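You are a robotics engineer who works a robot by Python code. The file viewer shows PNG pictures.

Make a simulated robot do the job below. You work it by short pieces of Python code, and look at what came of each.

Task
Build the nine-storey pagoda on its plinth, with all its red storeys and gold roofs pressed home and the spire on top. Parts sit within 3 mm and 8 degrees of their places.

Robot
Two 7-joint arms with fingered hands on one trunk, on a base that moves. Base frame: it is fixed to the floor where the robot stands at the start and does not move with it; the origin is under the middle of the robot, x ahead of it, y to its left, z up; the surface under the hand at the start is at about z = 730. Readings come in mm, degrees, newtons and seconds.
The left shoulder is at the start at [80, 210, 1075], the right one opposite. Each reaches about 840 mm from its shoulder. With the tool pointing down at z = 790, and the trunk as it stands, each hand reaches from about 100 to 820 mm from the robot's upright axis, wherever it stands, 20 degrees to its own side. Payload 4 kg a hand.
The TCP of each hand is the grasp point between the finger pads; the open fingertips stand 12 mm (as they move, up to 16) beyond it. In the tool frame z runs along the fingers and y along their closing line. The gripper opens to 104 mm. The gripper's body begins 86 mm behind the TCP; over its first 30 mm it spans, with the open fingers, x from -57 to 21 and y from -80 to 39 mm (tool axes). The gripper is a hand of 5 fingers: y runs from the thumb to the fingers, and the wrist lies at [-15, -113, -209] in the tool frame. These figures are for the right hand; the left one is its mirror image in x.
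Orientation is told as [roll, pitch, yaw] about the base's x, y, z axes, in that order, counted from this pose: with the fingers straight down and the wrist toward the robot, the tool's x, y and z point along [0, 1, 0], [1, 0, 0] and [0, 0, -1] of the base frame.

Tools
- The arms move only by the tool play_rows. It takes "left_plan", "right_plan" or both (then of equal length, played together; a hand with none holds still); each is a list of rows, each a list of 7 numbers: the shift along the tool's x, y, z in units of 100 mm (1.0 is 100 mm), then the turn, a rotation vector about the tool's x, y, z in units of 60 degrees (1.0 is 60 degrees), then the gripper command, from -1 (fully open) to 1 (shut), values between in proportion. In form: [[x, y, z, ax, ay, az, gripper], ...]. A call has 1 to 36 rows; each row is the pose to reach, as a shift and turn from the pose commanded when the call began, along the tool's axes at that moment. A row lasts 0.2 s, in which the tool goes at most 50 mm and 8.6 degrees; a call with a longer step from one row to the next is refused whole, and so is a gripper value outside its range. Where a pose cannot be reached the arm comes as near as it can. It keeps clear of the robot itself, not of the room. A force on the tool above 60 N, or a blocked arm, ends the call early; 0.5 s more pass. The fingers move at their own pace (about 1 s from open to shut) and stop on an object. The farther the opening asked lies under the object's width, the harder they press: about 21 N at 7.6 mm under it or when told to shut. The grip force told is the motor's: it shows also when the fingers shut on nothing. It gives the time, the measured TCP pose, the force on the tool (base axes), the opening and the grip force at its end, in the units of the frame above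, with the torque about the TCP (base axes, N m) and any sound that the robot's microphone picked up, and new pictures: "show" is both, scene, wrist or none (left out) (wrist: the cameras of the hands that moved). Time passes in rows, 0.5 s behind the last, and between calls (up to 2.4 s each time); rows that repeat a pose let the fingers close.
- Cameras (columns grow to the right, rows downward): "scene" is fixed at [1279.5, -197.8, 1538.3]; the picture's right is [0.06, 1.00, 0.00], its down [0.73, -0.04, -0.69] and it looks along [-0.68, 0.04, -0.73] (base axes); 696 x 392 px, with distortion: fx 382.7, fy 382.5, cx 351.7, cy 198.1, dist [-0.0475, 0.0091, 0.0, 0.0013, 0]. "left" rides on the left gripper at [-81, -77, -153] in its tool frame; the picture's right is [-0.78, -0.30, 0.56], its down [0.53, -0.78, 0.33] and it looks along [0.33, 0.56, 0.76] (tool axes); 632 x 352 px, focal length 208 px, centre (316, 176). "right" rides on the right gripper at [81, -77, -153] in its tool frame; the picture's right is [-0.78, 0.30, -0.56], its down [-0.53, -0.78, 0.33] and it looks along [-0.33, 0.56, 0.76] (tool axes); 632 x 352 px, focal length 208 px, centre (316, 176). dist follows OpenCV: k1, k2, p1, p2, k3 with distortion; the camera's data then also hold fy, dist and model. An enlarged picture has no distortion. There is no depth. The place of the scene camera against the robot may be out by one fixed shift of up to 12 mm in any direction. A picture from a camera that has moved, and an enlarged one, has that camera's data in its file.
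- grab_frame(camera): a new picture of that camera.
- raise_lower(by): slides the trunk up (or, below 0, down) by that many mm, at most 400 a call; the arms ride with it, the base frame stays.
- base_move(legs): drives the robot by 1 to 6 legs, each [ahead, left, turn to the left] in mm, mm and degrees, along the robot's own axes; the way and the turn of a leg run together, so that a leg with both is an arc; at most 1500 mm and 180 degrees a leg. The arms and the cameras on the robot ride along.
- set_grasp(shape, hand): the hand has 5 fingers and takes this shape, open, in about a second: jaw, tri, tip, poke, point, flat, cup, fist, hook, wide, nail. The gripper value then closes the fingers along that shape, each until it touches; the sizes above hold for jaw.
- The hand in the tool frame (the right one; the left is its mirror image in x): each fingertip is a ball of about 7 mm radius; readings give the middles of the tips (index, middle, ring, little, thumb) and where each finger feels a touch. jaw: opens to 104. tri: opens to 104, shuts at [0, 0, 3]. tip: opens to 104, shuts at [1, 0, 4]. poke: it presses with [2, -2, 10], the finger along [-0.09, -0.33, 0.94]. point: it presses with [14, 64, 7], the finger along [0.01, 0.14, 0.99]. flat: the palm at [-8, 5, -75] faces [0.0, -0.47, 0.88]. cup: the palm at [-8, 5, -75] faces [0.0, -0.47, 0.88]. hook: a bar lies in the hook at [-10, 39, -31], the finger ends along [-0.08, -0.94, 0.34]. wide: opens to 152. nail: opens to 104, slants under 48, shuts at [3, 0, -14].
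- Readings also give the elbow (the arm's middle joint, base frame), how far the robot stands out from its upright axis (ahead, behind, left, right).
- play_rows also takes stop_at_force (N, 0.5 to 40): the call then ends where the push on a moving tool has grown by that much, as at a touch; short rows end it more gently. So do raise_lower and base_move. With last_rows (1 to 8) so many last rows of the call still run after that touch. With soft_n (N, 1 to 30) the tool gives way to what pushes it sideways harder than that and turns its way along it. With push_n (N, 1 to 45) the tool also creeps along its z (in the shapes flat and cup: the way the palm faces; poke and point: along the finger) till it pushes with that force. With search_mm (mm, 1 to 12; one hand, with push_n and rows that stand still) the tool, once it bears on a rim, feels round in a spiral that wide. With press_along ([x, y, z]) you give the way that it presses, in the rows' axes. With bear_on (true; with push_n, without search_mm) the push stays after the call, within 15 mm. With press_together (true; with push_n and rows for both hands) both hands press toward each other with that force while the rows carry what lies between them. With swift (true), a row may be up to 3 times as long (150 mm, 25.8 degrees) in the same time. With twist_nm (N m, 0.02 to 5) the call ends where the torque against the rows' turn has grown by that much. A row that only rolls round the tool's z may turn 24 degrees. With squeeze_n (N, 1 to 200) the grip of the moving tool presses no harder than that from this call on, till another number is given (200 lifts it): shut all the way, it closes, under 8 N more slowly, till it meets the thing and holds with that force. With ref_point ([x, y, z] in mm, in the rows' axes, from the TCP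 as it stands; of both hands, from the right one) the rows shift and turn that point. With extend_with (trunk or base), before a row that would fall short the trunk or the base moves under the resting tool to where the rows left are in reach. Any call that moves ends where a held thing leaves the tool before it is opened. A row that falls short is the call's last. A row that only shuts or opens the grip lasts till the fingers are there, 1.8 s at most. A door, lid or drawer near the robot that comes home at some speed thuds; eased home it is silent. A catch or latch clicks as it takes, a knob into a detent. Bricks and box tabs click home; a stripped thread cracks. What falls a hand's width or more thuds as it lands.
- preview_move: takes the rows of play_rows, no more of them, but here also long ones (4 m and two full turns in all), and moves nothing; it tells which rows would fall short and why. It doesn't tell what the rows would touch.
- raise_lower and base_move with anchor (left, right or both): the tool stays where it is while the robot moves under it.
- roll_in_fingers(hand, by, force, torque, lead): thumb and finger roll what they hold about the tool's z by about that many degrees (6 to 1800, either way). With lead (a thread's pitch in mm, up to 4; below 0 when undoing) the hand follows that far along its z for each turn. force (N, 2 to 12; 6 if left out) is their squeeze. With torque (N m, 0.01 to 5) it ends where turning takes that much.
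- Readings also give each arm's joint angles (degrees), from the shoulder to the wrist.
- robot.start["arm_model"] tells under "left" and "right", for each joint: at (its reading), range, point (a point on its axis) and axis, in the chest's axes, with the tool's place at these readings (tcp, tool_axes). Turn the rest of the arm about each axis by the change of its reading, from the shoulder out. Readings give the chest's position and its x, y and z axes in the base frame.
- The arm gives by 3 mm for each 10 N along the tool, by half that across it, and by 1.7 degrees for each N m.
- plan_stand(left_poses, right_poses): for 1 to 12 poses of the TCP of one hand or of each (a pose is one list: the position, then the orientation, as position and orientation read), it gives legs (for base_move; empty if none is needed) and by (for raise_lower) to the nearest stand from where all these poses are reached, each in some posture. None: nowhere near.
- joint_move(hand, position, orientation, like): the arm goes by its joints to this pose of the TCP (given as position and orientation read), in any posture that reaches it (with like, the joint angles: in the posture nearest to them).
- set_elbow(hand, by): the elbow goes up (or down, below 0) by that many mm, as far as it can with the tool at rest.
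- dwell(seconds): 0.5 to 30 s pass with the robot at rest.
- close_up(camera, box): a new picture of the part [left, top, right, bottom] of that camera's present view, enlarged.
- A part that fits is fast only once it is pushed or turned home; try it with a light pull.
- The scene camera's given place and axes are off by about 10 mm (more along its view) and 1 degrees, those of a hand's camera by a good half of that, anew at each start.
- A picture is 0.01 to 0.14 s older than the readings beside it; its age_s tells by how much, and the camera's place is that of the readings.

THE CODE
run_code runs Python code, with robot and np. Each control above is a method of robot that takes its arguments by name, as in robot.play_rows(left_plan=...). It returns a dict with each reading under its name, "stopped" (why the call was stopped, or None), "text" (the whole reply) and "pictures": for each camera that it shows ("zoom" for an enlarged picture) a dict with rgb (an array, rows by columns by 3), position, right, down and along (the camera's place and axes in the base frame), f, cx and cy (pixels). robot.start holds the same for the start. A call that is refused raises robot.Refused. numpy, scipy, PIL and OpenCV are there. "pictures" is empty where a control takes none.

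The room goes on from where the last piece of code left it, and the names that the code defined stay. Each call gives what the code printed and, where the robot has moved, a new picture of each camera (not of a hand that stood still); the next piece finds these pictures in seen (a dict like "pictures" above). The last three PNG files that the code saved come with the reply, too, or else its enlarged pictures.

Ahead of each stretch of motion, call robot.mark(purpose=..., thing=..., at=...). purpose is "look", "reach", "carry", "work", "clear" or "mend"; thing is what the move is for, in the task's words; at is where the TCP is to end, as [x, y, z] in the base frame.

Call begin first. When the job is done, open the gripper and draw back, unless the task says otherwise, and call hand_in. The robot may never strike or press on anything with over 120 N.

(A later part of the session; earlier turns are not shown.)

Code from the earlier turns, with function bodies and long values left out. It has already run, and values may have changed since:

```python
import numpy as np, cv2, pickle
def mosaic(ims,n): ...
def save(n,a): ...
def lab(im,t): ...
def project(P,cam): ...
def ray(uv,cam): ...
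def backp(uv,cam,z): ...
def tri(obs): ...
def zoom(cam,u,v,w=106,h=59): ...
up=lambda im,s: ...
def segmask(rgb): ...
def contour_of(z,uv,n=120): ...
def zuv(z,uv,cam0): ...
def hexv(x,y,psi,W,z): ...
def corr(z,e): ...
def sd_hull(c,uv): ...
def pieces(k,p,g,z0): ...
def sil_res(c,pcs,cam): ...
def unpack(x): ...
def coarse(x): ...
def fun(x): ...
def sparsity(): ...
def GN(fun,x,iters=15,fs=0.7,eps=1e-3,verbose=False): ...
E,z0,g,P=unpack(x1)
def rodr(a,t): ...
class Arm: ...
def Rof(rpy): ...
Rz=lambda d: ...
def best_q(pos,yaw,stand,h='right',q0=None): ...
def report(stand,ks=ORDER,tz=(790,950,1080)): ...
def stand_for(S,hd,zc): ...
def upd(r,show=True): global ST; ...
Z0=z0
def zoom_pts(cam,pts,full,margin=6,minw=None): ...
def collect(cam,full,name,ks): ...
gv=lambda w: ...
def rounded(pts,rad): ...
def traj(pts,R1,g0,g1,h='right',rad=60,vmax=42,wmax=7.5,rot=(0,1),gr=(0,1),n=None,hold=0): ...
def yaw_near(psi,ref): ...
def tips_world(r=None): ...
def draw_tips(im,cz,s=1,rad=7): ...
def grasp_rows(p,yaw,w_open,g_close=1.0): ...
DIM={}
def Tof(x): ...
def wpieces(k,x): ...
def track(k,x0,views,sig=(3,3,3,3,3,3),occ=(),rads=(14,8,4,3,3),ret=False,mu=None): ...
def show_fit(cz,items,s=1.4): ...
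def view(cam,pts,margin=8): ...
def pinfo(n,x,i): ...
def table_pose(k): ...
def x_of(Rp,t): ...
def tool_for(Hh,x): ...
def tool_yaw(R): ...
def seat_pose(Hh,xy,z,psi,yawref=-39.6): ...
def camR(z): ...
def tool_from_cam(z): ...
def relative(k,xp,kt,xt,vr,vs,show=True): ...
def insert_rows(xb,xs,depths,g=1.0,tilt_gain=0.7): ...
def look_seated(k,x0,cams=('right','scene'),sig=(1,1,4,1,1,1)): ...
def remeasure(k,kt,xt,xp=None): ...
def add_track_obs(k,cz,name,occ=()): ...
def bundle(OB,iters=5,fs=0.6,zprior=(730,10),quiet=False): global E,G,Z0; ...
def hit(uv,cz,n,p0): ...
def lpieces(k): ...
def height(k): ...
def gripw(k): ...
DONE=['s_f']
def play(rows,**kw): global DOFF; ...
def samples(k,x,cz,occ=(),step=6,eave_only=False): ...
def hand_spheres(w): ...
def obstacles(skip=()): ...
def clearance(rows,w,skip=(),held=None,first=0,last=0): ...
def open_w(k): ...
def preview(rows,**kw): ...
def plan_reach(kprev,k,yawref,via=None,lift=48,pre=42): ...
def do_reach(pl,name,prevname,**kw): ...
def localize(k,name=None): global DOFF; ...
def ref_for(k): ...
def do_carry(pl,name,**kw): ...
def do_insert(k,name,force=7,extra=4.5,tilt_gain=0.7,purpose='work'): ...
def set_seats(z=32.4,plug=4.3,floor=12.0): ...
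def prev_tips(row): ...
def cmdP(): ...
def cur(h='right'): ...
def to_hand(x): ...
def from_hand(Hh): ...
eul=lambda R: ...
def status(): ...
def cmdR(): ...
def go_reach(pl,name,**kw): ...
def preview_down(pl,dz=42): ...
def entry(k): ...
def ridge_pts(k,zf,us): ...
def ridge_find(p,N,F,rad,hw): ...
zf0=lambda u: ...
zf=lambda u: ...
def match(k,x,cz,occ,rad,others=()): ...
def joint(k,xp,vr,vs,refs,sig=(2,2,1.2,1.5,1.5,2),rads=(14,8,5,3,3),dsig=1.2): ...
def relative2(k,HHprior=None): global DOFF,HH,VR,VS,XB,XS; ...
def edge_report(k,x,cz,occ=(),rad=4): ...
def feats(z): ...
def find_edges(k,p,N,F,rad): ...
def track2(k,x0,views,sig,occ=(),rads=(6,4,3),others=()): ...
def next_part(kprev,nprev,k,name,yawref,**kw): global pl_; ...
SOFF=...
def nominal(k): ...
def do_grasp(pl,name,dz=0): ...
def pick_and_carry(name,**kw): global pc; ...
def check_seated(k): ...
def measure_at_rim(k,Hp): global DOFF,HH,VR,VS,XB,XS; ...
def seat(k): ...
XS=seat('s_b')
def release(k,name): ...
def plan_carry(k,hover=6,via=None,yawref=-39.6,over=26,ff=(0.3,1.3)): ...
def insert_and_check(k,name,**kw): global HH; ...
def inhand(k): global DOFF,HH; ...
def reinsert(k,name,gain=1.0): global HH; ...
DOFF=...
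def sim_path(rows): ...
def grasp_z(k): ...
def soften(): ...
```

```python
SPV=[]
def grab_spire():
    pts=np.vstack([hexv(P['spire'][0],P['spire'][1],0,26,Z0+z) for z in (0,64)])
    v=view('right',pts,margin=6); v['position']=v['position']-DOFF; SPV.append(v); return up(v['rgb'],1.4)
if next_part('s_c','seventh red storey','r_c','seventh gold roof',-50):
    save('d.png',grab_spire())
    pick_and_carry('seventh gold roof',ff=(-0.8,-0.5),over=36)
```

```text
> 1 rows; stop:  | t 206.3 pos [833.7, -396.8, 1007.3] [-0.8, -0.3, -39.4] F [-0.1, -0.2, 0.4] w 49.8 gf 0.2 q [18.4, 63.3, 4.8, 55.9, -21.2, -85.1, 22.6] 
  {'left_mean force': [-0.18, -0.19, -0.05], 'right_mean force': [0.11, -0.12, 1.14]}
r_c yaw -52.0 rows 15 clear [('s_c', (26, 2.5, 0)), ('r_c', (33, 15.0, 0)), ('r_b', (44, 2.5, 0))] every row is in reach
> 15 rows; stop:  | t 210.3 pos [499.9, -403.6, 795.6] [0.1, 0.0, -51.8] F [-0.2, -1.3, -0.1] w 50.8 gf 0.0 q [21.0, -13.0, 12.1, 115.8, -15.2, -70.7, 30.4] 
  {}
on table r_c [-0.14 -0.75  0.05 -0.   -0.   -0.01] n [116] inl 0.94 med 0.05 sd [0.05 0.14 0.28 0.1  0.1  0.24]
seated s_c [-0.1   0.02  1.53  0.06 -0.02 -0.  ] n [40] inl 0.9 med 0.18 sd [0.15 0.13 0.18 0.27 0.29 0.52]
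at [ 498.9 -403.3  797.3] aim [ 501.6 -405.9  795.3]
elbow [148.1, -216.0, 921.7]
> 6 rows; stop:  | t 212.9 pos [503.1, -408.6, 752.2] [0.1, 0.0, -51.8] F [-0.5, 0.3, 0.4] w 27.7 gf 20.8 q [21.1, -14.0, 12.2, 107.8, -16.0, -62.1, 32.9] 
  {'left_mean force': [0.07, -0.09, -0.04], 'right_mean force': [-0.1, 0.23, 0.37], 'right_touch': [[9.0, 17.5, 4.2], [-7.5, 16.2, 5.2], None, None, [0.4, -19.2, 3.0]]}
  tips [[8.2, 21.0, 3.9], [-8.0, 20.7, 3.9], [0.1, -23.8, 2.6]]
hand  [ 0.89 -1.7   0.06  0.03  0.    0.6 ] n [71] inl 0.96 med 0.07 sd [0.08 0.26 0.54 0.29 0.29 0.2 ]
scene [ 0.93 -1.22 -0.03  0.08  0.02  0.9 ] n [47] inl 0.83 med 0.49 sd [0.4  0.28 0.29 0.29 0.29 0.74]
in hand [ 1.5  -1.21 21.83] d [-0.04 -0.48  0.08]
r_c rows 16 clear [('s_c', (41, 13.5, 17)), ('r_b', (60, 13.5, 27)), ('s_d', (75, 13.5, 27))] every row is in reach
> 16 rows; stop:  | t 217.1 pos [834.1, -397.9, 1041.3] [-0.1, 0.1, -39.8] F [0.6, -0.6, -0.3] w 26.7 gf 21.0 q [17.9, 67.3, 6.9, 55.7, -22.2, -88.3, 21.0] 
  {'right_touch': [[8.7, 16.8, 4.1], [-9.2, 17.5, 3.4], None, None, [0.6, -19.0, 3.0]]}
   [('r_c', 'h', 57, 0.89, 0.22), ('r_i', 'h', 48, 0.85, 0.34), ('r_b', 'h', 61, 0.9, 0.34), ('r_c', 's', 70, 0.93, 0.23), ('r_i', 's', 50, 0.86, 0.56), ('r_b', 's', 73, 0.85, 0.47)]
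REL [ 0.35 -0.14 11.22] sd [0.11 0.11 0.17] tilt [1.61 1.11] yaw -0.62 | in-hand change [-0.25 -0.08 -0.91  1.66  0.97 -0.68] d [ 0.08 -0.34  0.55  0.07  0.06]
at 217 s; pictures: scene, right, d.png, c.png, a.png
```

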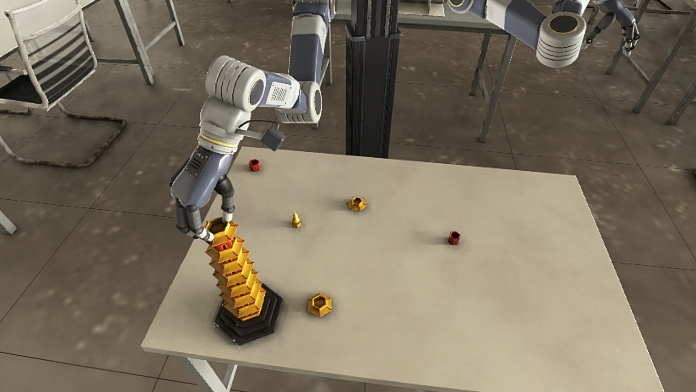

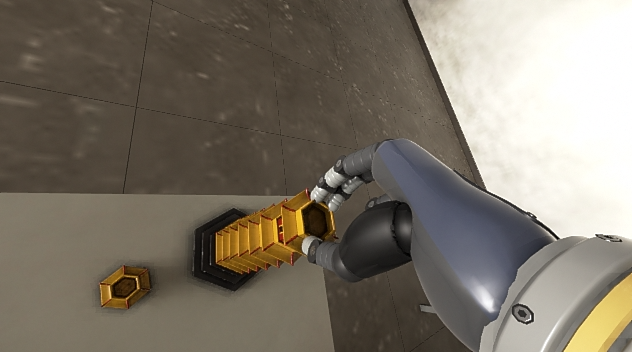

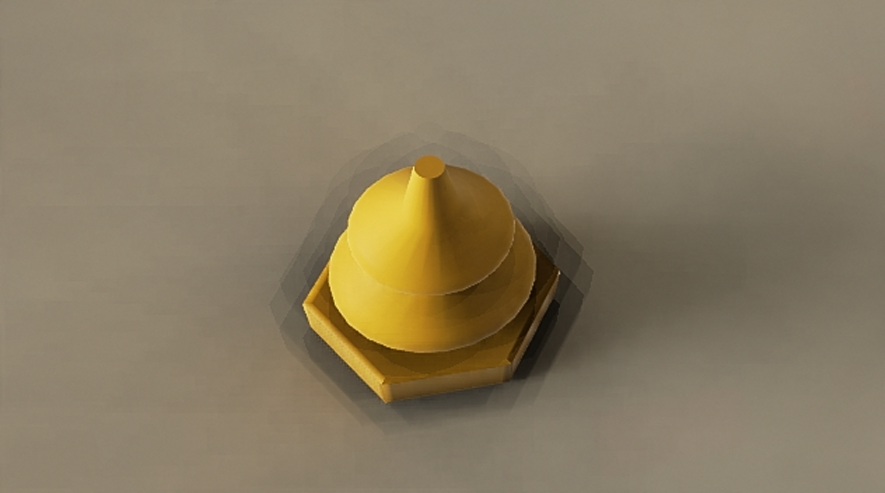

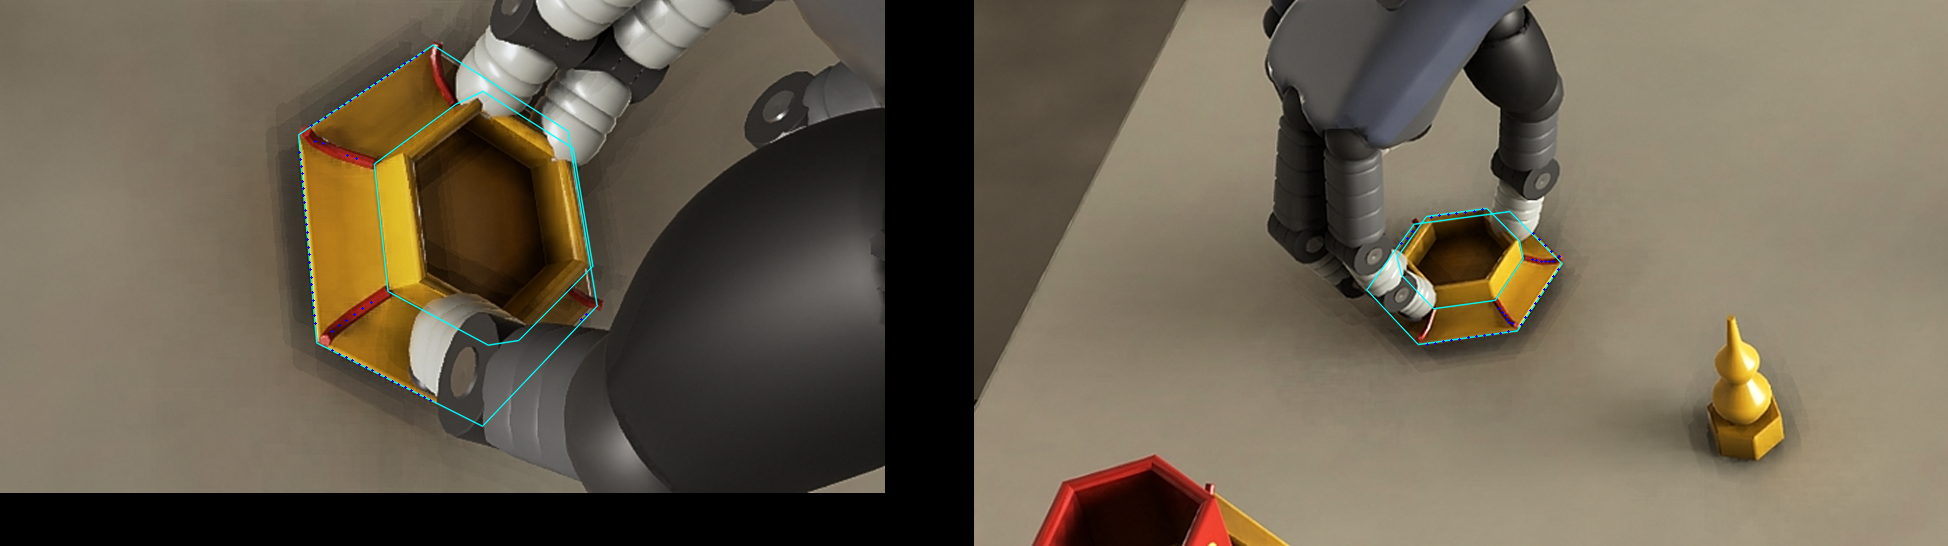

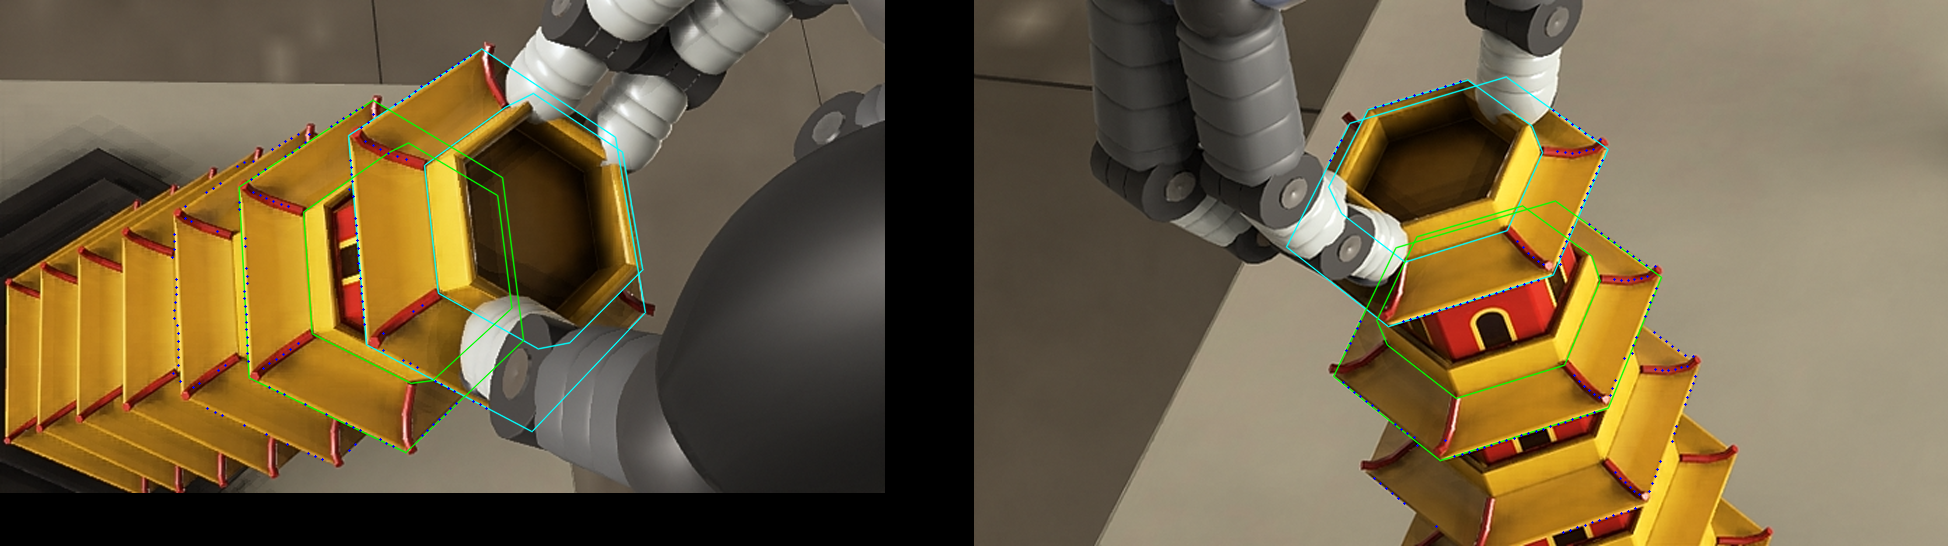

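```python
relative2('r_c'); soften(); ok=insert_and_check('r_c','seventh gold roof')
```

```text
[('r_c', 'h', 58, 0.9, 0.22), ('r_i', 'h', 45, 0.64, 0.54), ('r_b', 'h', 61, 0.95, 0.32), ('r_c', 's', 70, 0.97, 0.22), ('r_i', 's', 50, 0.86, 0.55), ('r_b', 's', 72, 0.85, 0.49)]
REL [ 0.32 -0.14 11.19] sd [0.11 0.12 0.17] tilt [1.87 1.26] yaw -0.74 | in-hand change [ 0.   -0.03 -0.24  0.26  0.15 -0.12] d [ 0.11 -0.37  0.33  0.08  0.07]
> 10 rows; stop: stopped in row 10 (right hand): the force on the tool changed by as much as was asked; the | t 219.6 pos [833.7, -399.0, 1028.6] [-0.4, -1.8, -39.1] F [-1.8, 0.2, 2.1] w 27.0 gf 20.8 q [17.7, 64.6, 6.4, 57.9, -22.3, -86.1, 20.7] 
  {'right_touch': [[9.4, 16.5, 3.4], [-9.0, 17.1, 4.7], None, None, [-0.8, -18.9, 3.0]], 'heard': 'snap'}
gap was 11.2 went down about 12.3 HEARD snap
   [('r_c', 'h', 57, 0.63, 0.29), ('r_i', 'h', 40, 0.45, 1.16), ('r_b', 'h', 59, 0.71, 0.31), ('r_c', 's', 52, 0.98, 0.22), ('r_i', 's', 57, 0.68, 0.7), ('r_b', 's', 66, 0.71, 0.57)]
REL [ 0.02 -0.22 -0.07] sd [0.12 0.14 0.25] tilt [0.61 0.79] yaw 0.22 | in-hand change [-0.28  0.09  0.49  0.17  0.74  0.26] d [ 1.76 -1.44  0.47  0.29 -0.33]
HOME; offset from nominal [-0.08 -0.21  1.46  0.    0.    0.22]
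at 220 s; pictures: scene, right, a.png
```

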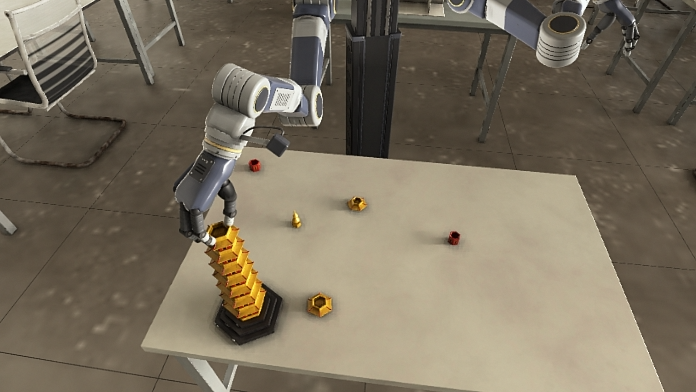

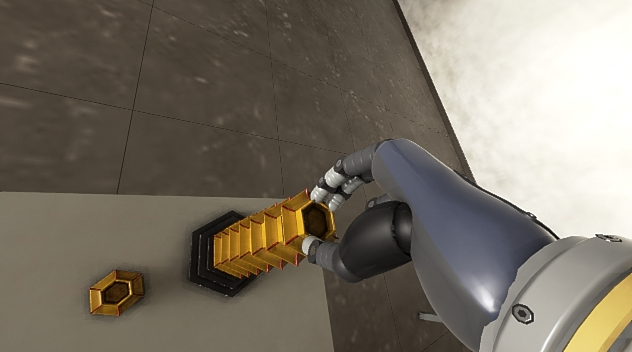

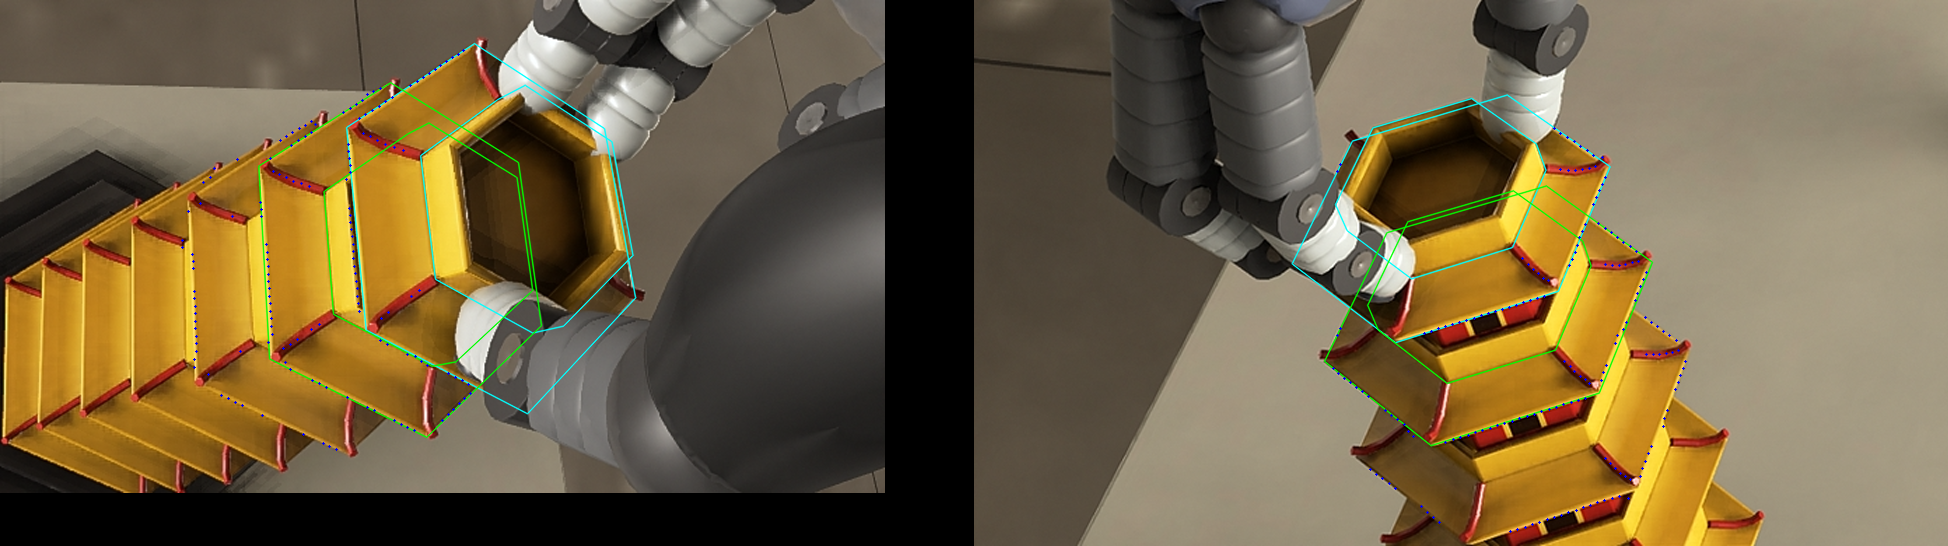

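```python
if next_part('r_c','seventh gold roof','s_a','eighth red storey',-41):
    try: save('d.png',grab_spire())
    except Exception as e: print(e)
    pick_and_carry('eighth red storey',ff=(-0.8,-0.5),over=36)
```

```text
> 1 rows; stop:  | t 221.2 pos [833.6, -398.9, 1027.8] [-0.4, -1.8, -39.1] F [0.0, 0.7, -0.7] w 52.1 gf 0.1 q [17.7, 64.4, 6.4, 58.0, -22.3, -86.0, 20.7] 
  {'left_mean force': [0.09, 0.09, 0.25], 'right_mean force': [0.0, 0.13, 1.07]}
s_a yaw -40.7 rows 18 clear [('s_a', (31, 18.0, 1)), ('r_c', (33, 2.5, 0)), ('s_c', (49, 2.5, 0))] every row is in reach
> 18 rows; stop:  | t 226.2 pos [329.4, -449.6, 795.4] [0.0, 0.1, -40.3] F [-0.3, -0.1, 0.1] w 50.7 gf 0.1 q [55.2, -30.2, 28.5, 122.8, 32.9, -63.4, -32.3] 
  {}
on table s_a [ 1.75  0.21  0.34  0.01 -0.    0.09] n [110] inl 1.0 med 0.13 sd [0.04 0.16 0.3  0.1  0.09 0.34]
seated r_c [-0.19  0.02  1.51  0.    0.13  0.  ] n [88] inl 0.8 med 0.36 sd [0.15 0.09 0.18 0.23 0.23 0.23]
at [ 329.8 -449.4  796.2] aim [ 333.1 -450.2  795.8]
elbow [121.8, -109.0, 955.9]
> 5 rows; stop:  | t 228.9 pos [335.9, -452.9, 753.0] [0.0, 0.1, -40.3] F [0.6, 0.5, 0.7] w 25.2 gf 20.8 q [56.9, -29.9, 24.2, 114.9, 32.3, -55.6, -35.4] 
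  {'right_touch': [[6.8, 12.3, 3.3], [-9.2, 11.0, 3.1], None, None, [0.9, -18.4, 3.7]]}
  tips [[7.9, 16.8, 4.2], [-9.7, 17.8, 4.1], [-0.5, -22.0, 3.4]]
hand  [-0.98  1.8   0.53  0.01  0.13 -0.6 ] n [102] inl 0.85 med 0.16 sd [0.05 0.17 0.25 0.29 0.21 0.38]
scene [-0.92  0.63  0.04 -0.01  0.   -0.11] n [26] inl 0.96 med 0.25 sd [0.49 0.27 0.29 0.3  0.3  1.61]
in hand [-0.45 -3.32 21.69] d [-0.06  1.17  0.49]
s_a rows 19 clear [('r_c', (41, 16.5, 15)), ('s_c', (57, 16.5, 15)), ('r_b', (75, 16.5, 26))] every row is in reach
> 19 rows; stop:  | t 233.2 pos [835.2, -397.4, 1054.8] [0.0, -0.3, -38.7] F [-0.3, 0.3, 0.5] w 23.5 gf 14.4 q [22.1, 68.9, -1.9, 55.1, -14.4, -89.9, 23.3] 
  {'right_touch': [[5.7, 14.2, 3.3], [-8.2, 13.1, 4.3], None, None, [1.3, -16.4, 3.1]]}
   [('s_a', 'h', 69, 0.8, 0.48), ('r_b', 'h', 62, 0.94, 0.14), ('r_c', 'h', 74, 0.77, 0.46), ('s_a', 's', 55, 0.78, 0.4), ('r_b', 's', 65, 0.83, 0.4), ('r_c', 's', 71, 0.76, 0.5)]
REL [ 1.75 -1.12 12.99] sd [0.12 0.21 0.17] tilt [ 1.71 -1.22] yaw -5.44 | in-hand change [ 1.37 -1.29 -0.84  1.77 -0.98 -5.27] d [ 0.97 -0.48  0.87 -0.03  0.09]
at 233 s; pictures: scene, right, d.png, c.png, a.png
```

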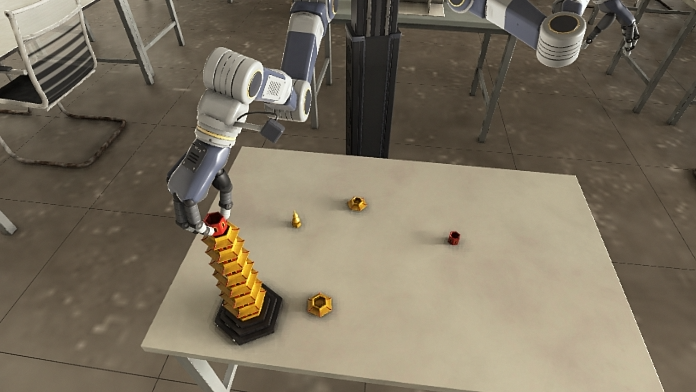

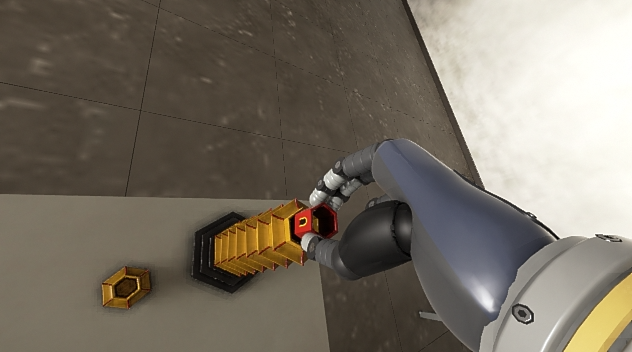

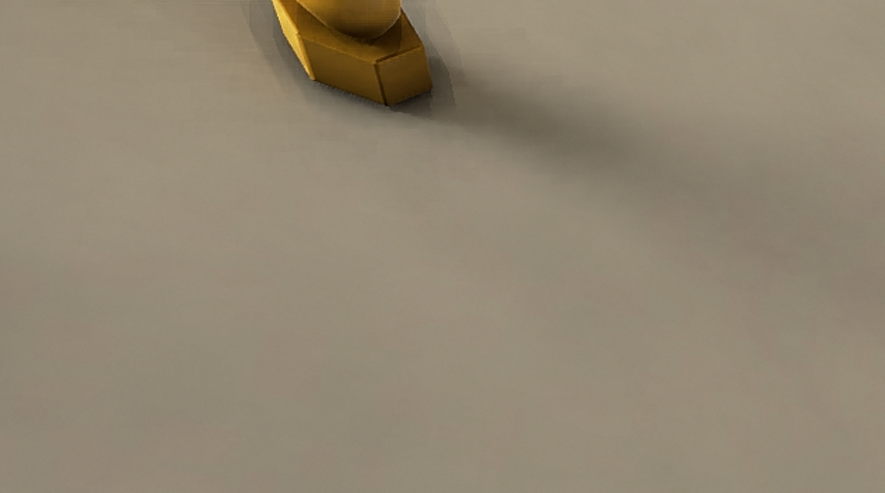

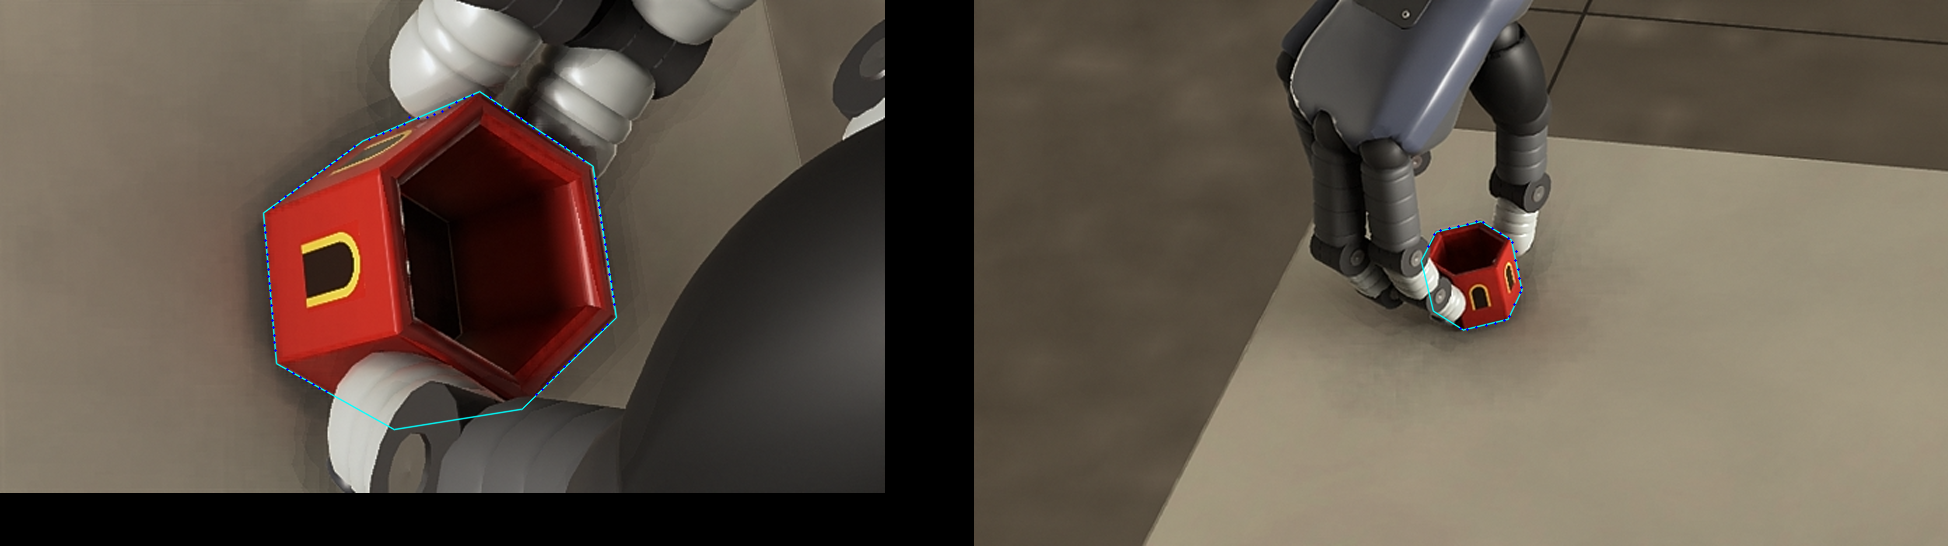

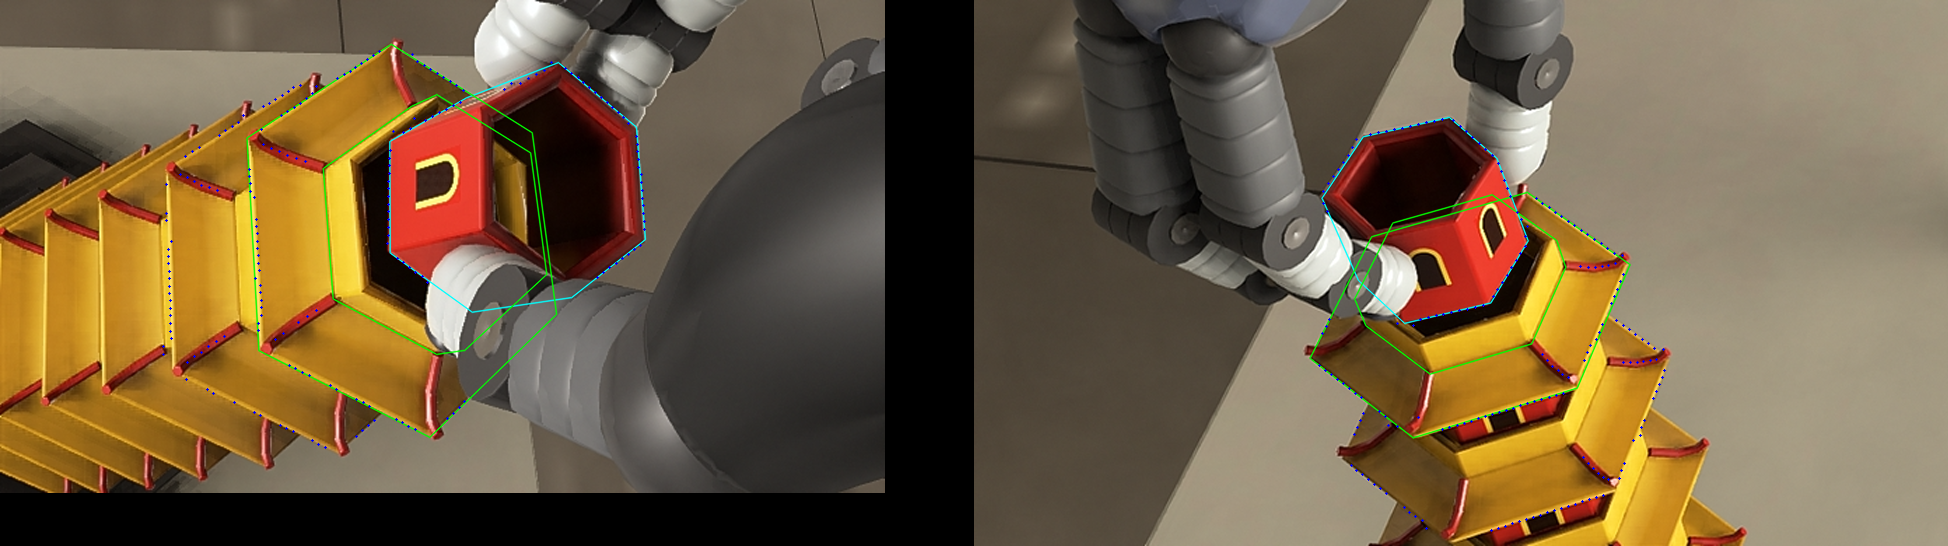

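```python
relative2('s_a'); relative2('s_a')
```

```text
[('s_a', 'h', 70, 0.84, 0.49), ('r_b', 'h', 60, 0.93, 0.14), ('r_c', 'h', 72, 0.79, 0.42), ('s_a', 's', 55, 0.78, 0.34), ('r_b', 's', 69, 0.84, 0.34), ('r_c', 's', 70, 0.73, 0.39)]
REL [ 1.74 -0.88 13.05] sd [0.11 0.2  0.16] tilt [ 2.57 -1.33] yaw -6.66 | in-hand change [ 0.01  0.17 -0.11  0.85 -0.11 -1.22] d [ 0.99 -0.55  0.7  -0.06  0.07]
   [('s_a', 'h', 71, 0.85, 0.38), ('r_b', 'h', 59, 0.95, 0.2), ('r_c', 'h', 73, 0.79, 0.37), ('s_a', 's', 55, 0.78, 0.35), ('r_b', 's', 68, 0.87, 0.34), ('r_c', 's', 70, 0.73, 0.39)]
REL [ 1.73 -0.78 13.08] sd [0.11 0.2  0.16] tilt [ 2.94 -1.23] yaw -6.91 | in-hand change [-0.01  0.1   0.04  0.37  0.1  -0.25] d [ 0.99 -0.55  0.71 -0.06  0.07]
at 233 s; pictures: a.png
```

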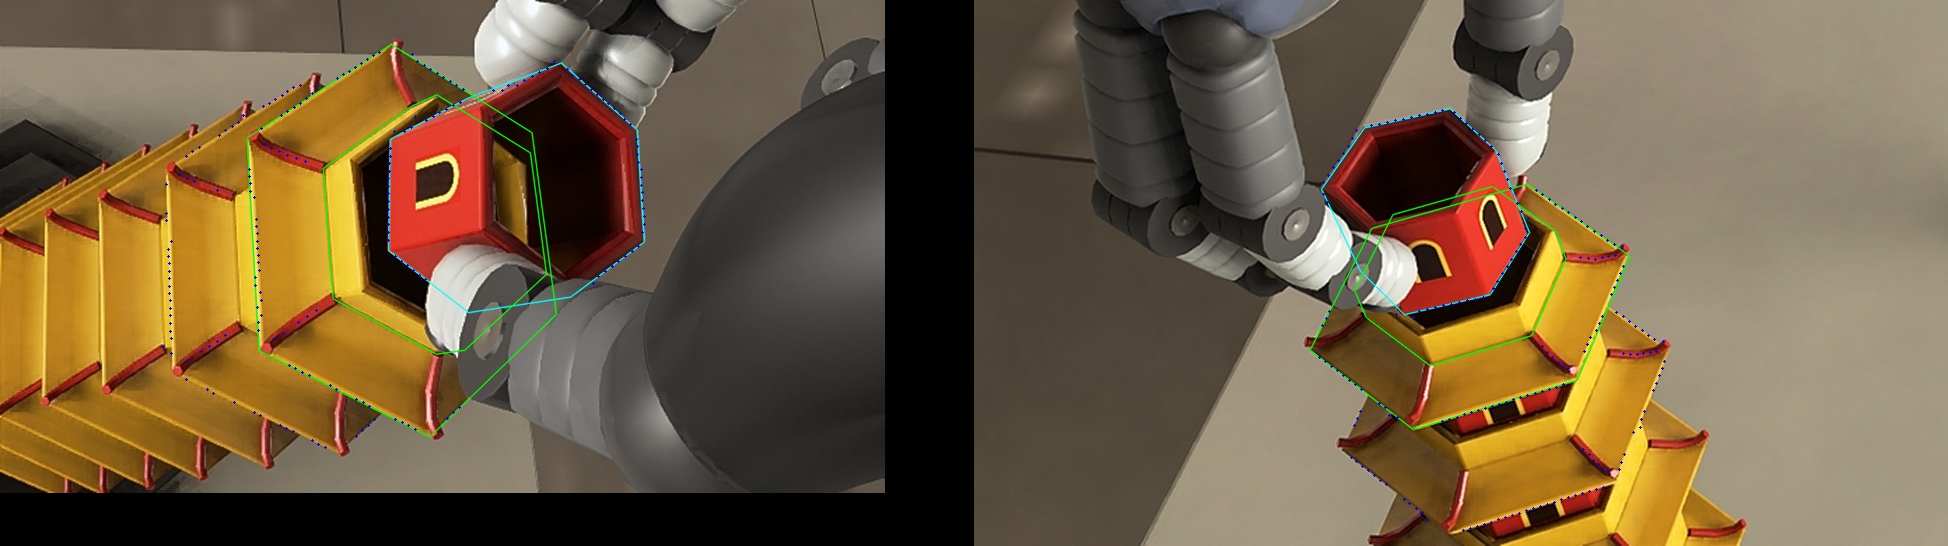

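```python
def align(k,name,dz,tilt_gain=0.9):
    rows,pe=insert_rows(XB,XS,[dz*.4,dz*.8,dz],tilt_gain=tilt_gain)
    robot.mark(purpose='carry',thing=name,at=[float(a) for a in pe])
    r=play(rows,stop_at_force=3); relative2(k); relative2(k)
soften(); align('s_a','eighth red storey',1.2)
```

```text
> 3 rows; stop:  | t 234.7 pos [834.0, -396.5, 1054.8] [-2.7, -0.8, -31.9] F [0.4, -0.3, 0.5] w 23.5 gf 14.5 q [22.7, 68.2, -2.8, 56.5, -12.2, -89.4, 16.2] 
  {'right_touch': [[6.4, 13.7, 3.5], [-8.1, 13.1, 4.5], None, None, [0.5, -15.9, 3.3]]}
   [('s_a', 'h', 73, 0.84, 0.24), ('r_b', 'h', 54, 0.78, 0.31), ('r_c', 'h', 72, 0.71, 0.49), ('s_a', 's', 51, 0.78, 0.35), ('r_b', 's', 65, 0.86, 0.46), ('r_c', 's', 72, 0.78, 0.54)]
REL [-0.59 -0.73 13.13] sd [0.11 0.2  0.15] tilt [0.3  0.14] yaw -0.38 | in-hand change [-0.   -0.06 -0.18  0.15 -0.15 -0.3 ] d [-0.07 -0.2   0.23 -0.02  0.12]
   [('s_a', 'h', 73, 0.84, 0.22), ('r_b', 'h', 53, 0.77, 0.29), ('r_c', 'h', 72, 0.71, 0.49), ('s_a', 's', 51, 0.78, 0.35), ('r_b', 's', 65, 0.85, 0.44), ('r_c', 's', 72, 0.76, 0.52)]
REL [-0.59 -0.72 13.14] sd [0.11 0.2  0.15] tilt [0.34 0.15] yaw -0.42 | in-hand change [ 0.    0.   -0.    0.04  0.   -0.04] d [-0.07 -0.21  0.22 -0.02  0.11]
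at 235 s; pictures: scene, right, a.png
```

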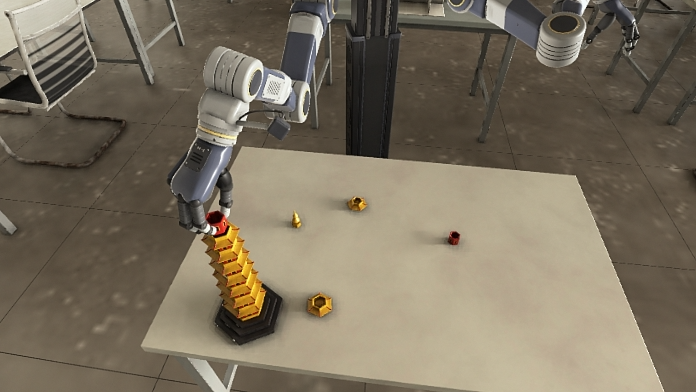

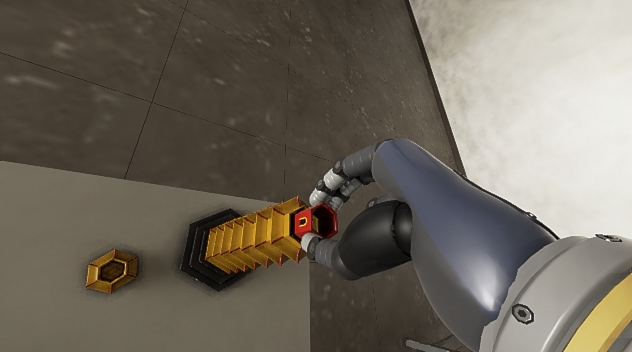

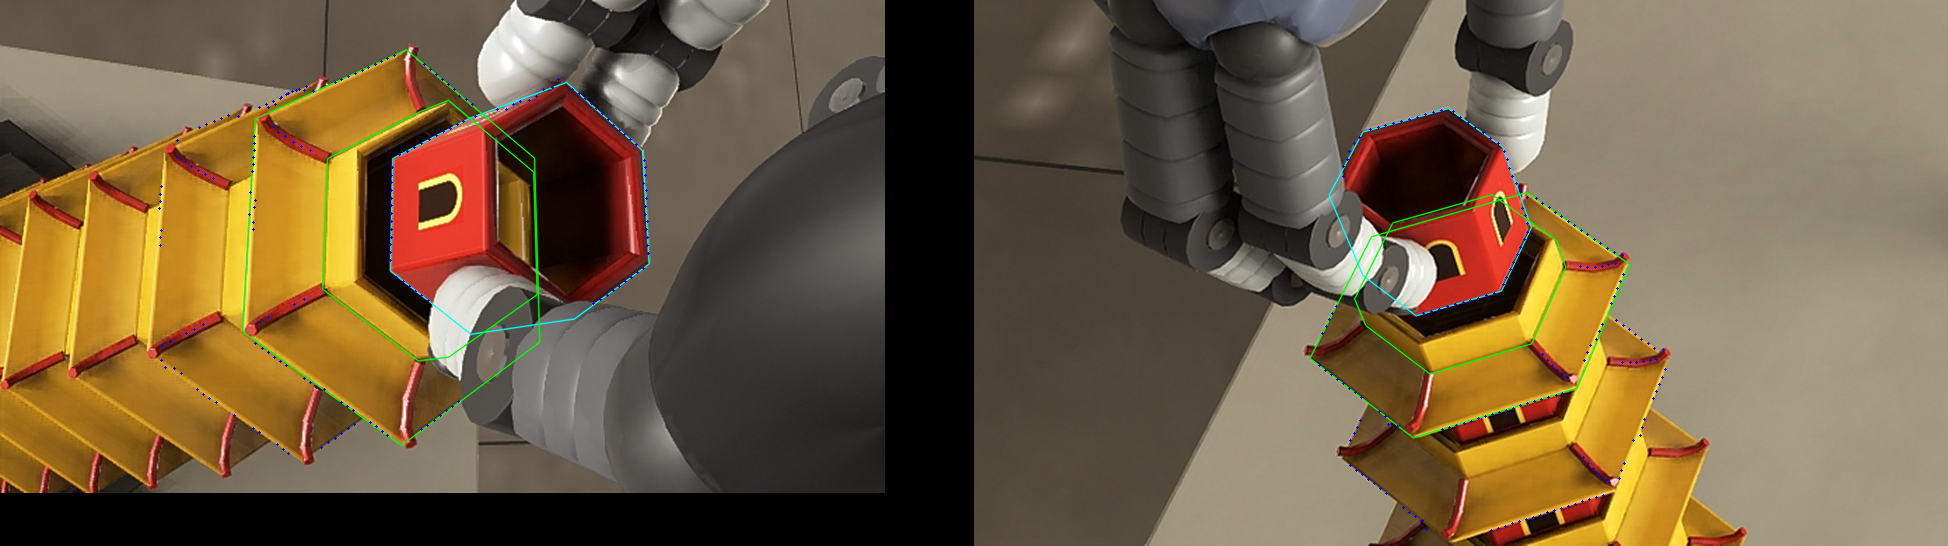

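```python
soften(); ok=insert_and_check('s_a','eighth red storey')
```

```text
> 12 rows; stop: stopped in row 12 (right hand): the force on the tool changed by as much as was asked; the | t 237.6 pos [834.5, -395.5, 1041.2] [-2.5, -1.5, -31.5] F [-0.1, 0.1, 2.5] w 21.5 gf 20.7 q [22.7, 66.1, -2.7, 57.3, -12.0, -87.4, 16.3] 
  {'right_touch': [[5.6, 14.2, 4.2], [-7.4, 12.8, 4.2], None, None, [1.1, -16.0, 2.0]], 'heard': 'snap'}
gap was 13.1 went down about 13.9 HEARD snap
   [('s_a', 'h', 38, 0.74, 0.49), ('r_b', 'h', 51, 0.69, 0.42), ('r_c', 'h', 59, 0.37, 1.51), ('s_a', 's', 27, 0.89, 0.21), ('r_b', 's', 69, 0.58, 0.75), ('r_c', 's', 64, 0.45, 1.31)]
REL [ 0.58 -0.02 -0.02] sd [0.18 0.21 0.19] tilt [ 0.39 -0.55] yaw 0.34 | in-hand change [ 0.18 -0.1   0.34 -0.02  0.06  0.23] d [ 1.59 -1.14  0.26  0.39 -0.42]
HOME; offset from nominal [0.39 0.   1.49 0.   0.   0.34]
at 238 s; pictures: scene, right, a.png
```

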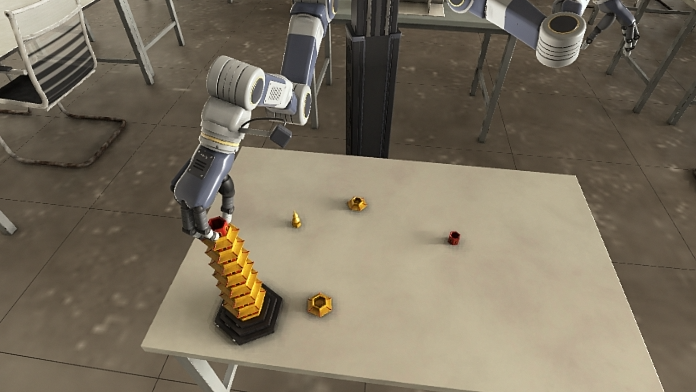

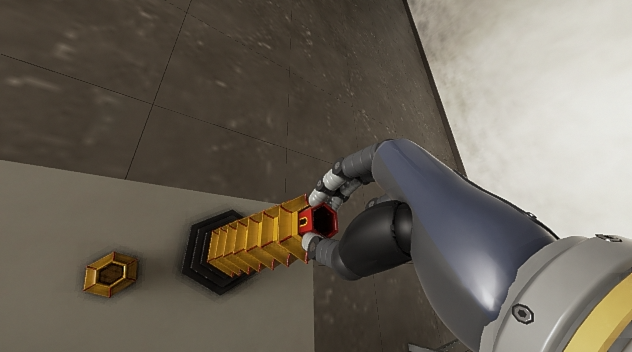

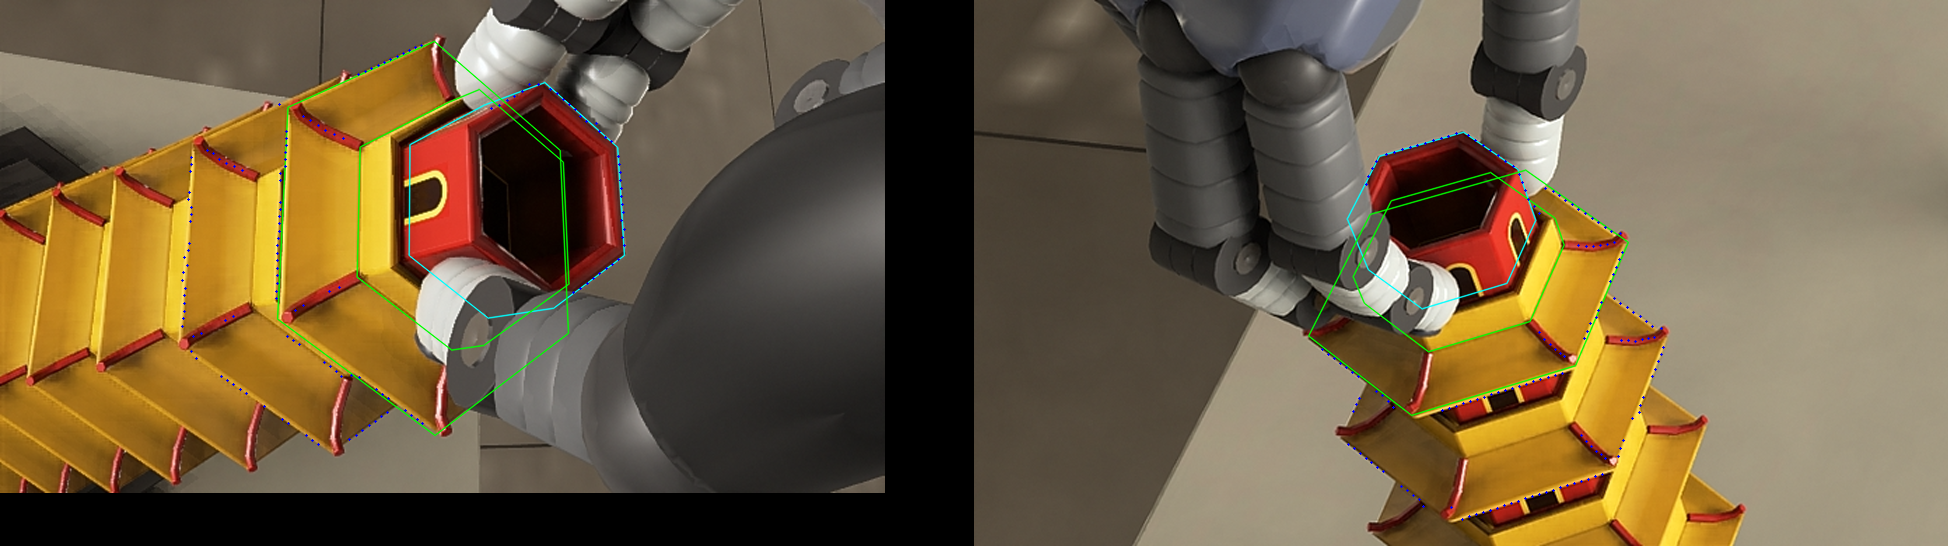

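```python
import inspect
print(status())
print(DONE, SOFF.get('s_a'))
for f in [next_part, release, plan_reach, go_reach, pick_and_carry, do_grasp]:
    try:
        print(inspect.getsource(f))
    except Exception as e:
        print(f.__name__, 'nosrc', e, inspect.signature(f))
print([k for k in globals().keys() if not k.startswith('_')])
```

```text
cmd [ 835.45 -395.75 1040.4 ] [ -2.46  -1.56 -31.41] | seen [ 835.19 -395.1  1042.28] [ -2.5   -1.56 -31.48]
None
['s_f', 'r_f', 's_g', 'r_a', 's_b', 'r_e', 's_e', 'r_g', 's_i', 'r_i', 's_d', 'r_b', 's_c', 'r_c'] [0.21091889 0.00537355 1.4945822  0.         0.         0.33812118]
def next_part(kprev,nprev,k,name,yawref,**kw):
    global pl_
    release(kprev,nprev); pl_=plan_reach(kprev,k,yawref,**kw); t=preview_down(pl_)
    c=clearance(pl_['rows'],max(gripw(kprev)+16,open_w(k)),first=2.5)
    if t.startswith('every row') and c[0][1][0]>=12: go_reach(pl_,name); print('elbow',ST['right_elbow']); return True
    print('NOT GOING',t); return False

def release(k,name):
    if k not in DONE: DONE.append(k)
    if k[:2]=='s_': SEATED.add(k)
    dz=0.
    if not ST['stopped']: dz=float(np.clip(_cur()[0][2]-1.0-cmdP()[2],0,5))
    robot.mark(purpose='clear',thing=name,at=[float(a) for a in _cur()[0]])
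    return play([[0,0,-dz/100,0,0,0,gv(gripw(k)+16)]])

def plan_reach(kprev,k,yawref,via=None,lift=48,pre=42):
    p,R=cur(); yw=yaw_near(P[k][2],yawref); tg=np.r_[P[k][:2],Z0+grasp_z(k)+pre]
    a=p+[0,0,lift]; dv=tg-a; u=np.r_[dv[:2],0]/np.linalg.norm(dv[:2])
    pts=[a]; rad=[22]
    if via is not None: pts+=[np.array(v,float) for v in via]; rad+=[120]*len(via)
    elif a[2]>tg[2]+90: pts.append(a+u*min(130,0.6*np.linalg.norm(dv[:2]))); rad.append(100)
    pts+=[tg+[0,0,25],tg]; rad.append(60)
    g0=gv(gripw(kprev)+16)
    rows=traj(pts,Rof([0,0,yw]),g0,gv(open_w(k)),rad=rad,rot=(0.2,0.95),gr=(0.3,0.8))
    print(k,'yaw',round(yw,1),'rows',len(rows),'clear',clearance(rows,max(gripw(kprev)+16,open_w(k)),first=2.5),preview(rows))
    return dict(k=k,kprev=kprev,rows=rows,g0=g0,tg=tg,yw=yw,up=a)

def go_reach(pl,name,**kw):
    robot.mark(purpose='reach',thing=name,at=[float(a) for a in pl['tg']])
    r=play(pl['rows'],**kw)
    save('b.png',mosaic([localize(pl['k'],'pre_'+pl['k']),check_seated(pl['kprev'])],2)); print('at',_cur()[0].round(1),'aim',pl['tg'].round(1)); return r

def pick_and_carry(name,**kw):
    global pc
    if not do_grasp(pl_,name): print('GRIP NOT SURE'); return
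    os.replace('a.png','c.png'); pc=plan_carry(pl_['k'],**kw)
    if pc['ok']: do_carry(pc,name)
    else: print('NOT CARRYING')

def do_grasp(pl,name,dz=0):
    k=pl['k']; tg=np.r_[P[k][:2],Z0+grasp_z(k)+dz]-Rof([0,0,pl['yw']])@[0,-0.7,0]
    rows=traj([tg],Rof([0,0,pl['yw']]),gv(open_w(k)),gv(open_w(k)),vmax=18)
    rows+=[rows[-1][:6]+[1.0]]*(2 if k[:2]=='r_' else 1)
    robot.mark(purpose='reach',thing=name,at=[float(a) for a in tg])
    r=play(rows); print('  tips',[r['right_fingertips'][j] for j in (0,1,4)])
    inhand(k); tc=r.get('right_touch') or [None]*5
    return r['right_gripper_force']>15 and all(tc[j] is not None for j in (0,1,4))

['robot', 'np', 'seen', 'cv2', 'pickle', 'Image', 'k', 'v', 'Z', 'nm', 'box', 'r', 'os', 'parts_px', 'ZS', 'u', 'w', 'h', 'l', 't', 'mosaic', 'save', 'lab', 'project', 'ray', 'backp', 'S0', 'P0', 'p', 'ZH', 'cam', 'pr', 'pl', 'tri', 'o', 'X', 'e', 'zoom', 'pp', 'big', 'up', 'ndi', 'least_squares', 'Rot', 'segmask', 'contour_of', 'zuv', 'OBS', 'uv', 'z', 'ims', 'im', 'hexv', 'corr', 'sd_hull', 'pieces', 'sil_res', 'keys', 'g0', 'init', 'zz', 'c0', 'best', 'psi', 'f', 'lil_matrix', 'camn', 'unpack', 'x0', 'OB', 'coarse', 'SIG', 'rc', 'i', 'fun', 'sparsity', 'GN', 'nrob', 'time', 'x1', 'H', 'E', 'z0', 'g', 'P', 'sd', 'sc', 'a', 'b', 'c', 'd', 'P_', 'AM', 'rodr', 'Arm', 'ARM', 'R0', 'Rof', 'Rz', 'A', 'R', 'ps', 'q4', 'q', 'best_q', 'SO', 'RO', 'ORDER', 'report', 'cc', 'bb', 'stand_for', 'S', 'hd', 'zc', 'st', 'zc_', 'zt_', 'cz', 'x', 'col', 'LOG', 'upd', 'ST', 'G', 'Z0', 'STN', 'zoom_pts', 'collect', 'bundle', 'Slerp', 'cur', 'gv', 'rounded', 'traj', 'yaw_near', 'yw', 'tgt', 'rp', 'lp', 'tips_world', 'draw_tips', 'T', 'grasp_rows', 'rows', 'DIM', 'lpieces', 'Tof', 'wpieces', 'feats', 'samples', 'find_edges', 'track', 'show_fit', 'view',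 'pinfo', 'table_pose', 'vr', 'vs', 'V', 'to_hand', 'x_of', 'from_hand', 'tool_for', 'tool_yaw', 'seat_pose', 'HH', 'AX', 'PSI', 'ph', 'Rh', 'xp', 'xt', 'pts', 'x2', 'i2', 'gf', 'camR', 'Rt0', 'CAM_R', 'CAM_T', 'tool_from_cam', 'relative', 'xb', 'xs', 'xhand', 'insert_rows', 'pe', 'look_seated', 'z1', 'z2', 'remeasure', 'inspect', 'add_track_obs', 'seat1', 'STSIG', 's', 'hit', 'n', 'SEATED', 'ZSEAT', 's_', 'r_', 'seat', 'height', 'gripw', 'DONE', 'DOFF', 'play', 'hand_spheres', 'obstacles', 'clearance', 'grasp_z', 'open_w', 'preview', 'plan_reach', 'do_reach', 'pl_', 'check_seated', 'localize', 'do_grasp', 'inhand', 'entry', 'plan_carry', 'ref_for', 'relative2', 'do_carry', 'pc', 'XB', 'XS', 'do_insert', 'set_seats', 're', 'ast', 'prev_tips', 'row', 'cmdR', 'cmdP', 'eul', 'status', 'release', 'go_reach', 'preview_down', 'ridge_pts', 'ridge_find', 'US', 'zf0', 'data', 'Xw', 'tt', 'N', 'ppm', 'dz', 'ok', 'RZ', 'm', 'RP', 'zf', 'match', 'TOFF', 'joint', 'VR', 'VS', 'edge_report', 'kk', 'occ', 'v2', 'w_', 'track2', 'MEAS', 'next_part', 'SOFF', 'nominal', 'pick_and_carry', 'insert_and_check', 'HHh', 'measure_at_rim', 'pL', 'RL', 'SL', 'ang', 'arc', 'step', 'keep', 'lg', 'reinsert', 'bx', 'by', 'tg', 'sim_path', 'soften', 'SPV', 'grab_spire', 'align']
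at 238 s; pictures: scene
```

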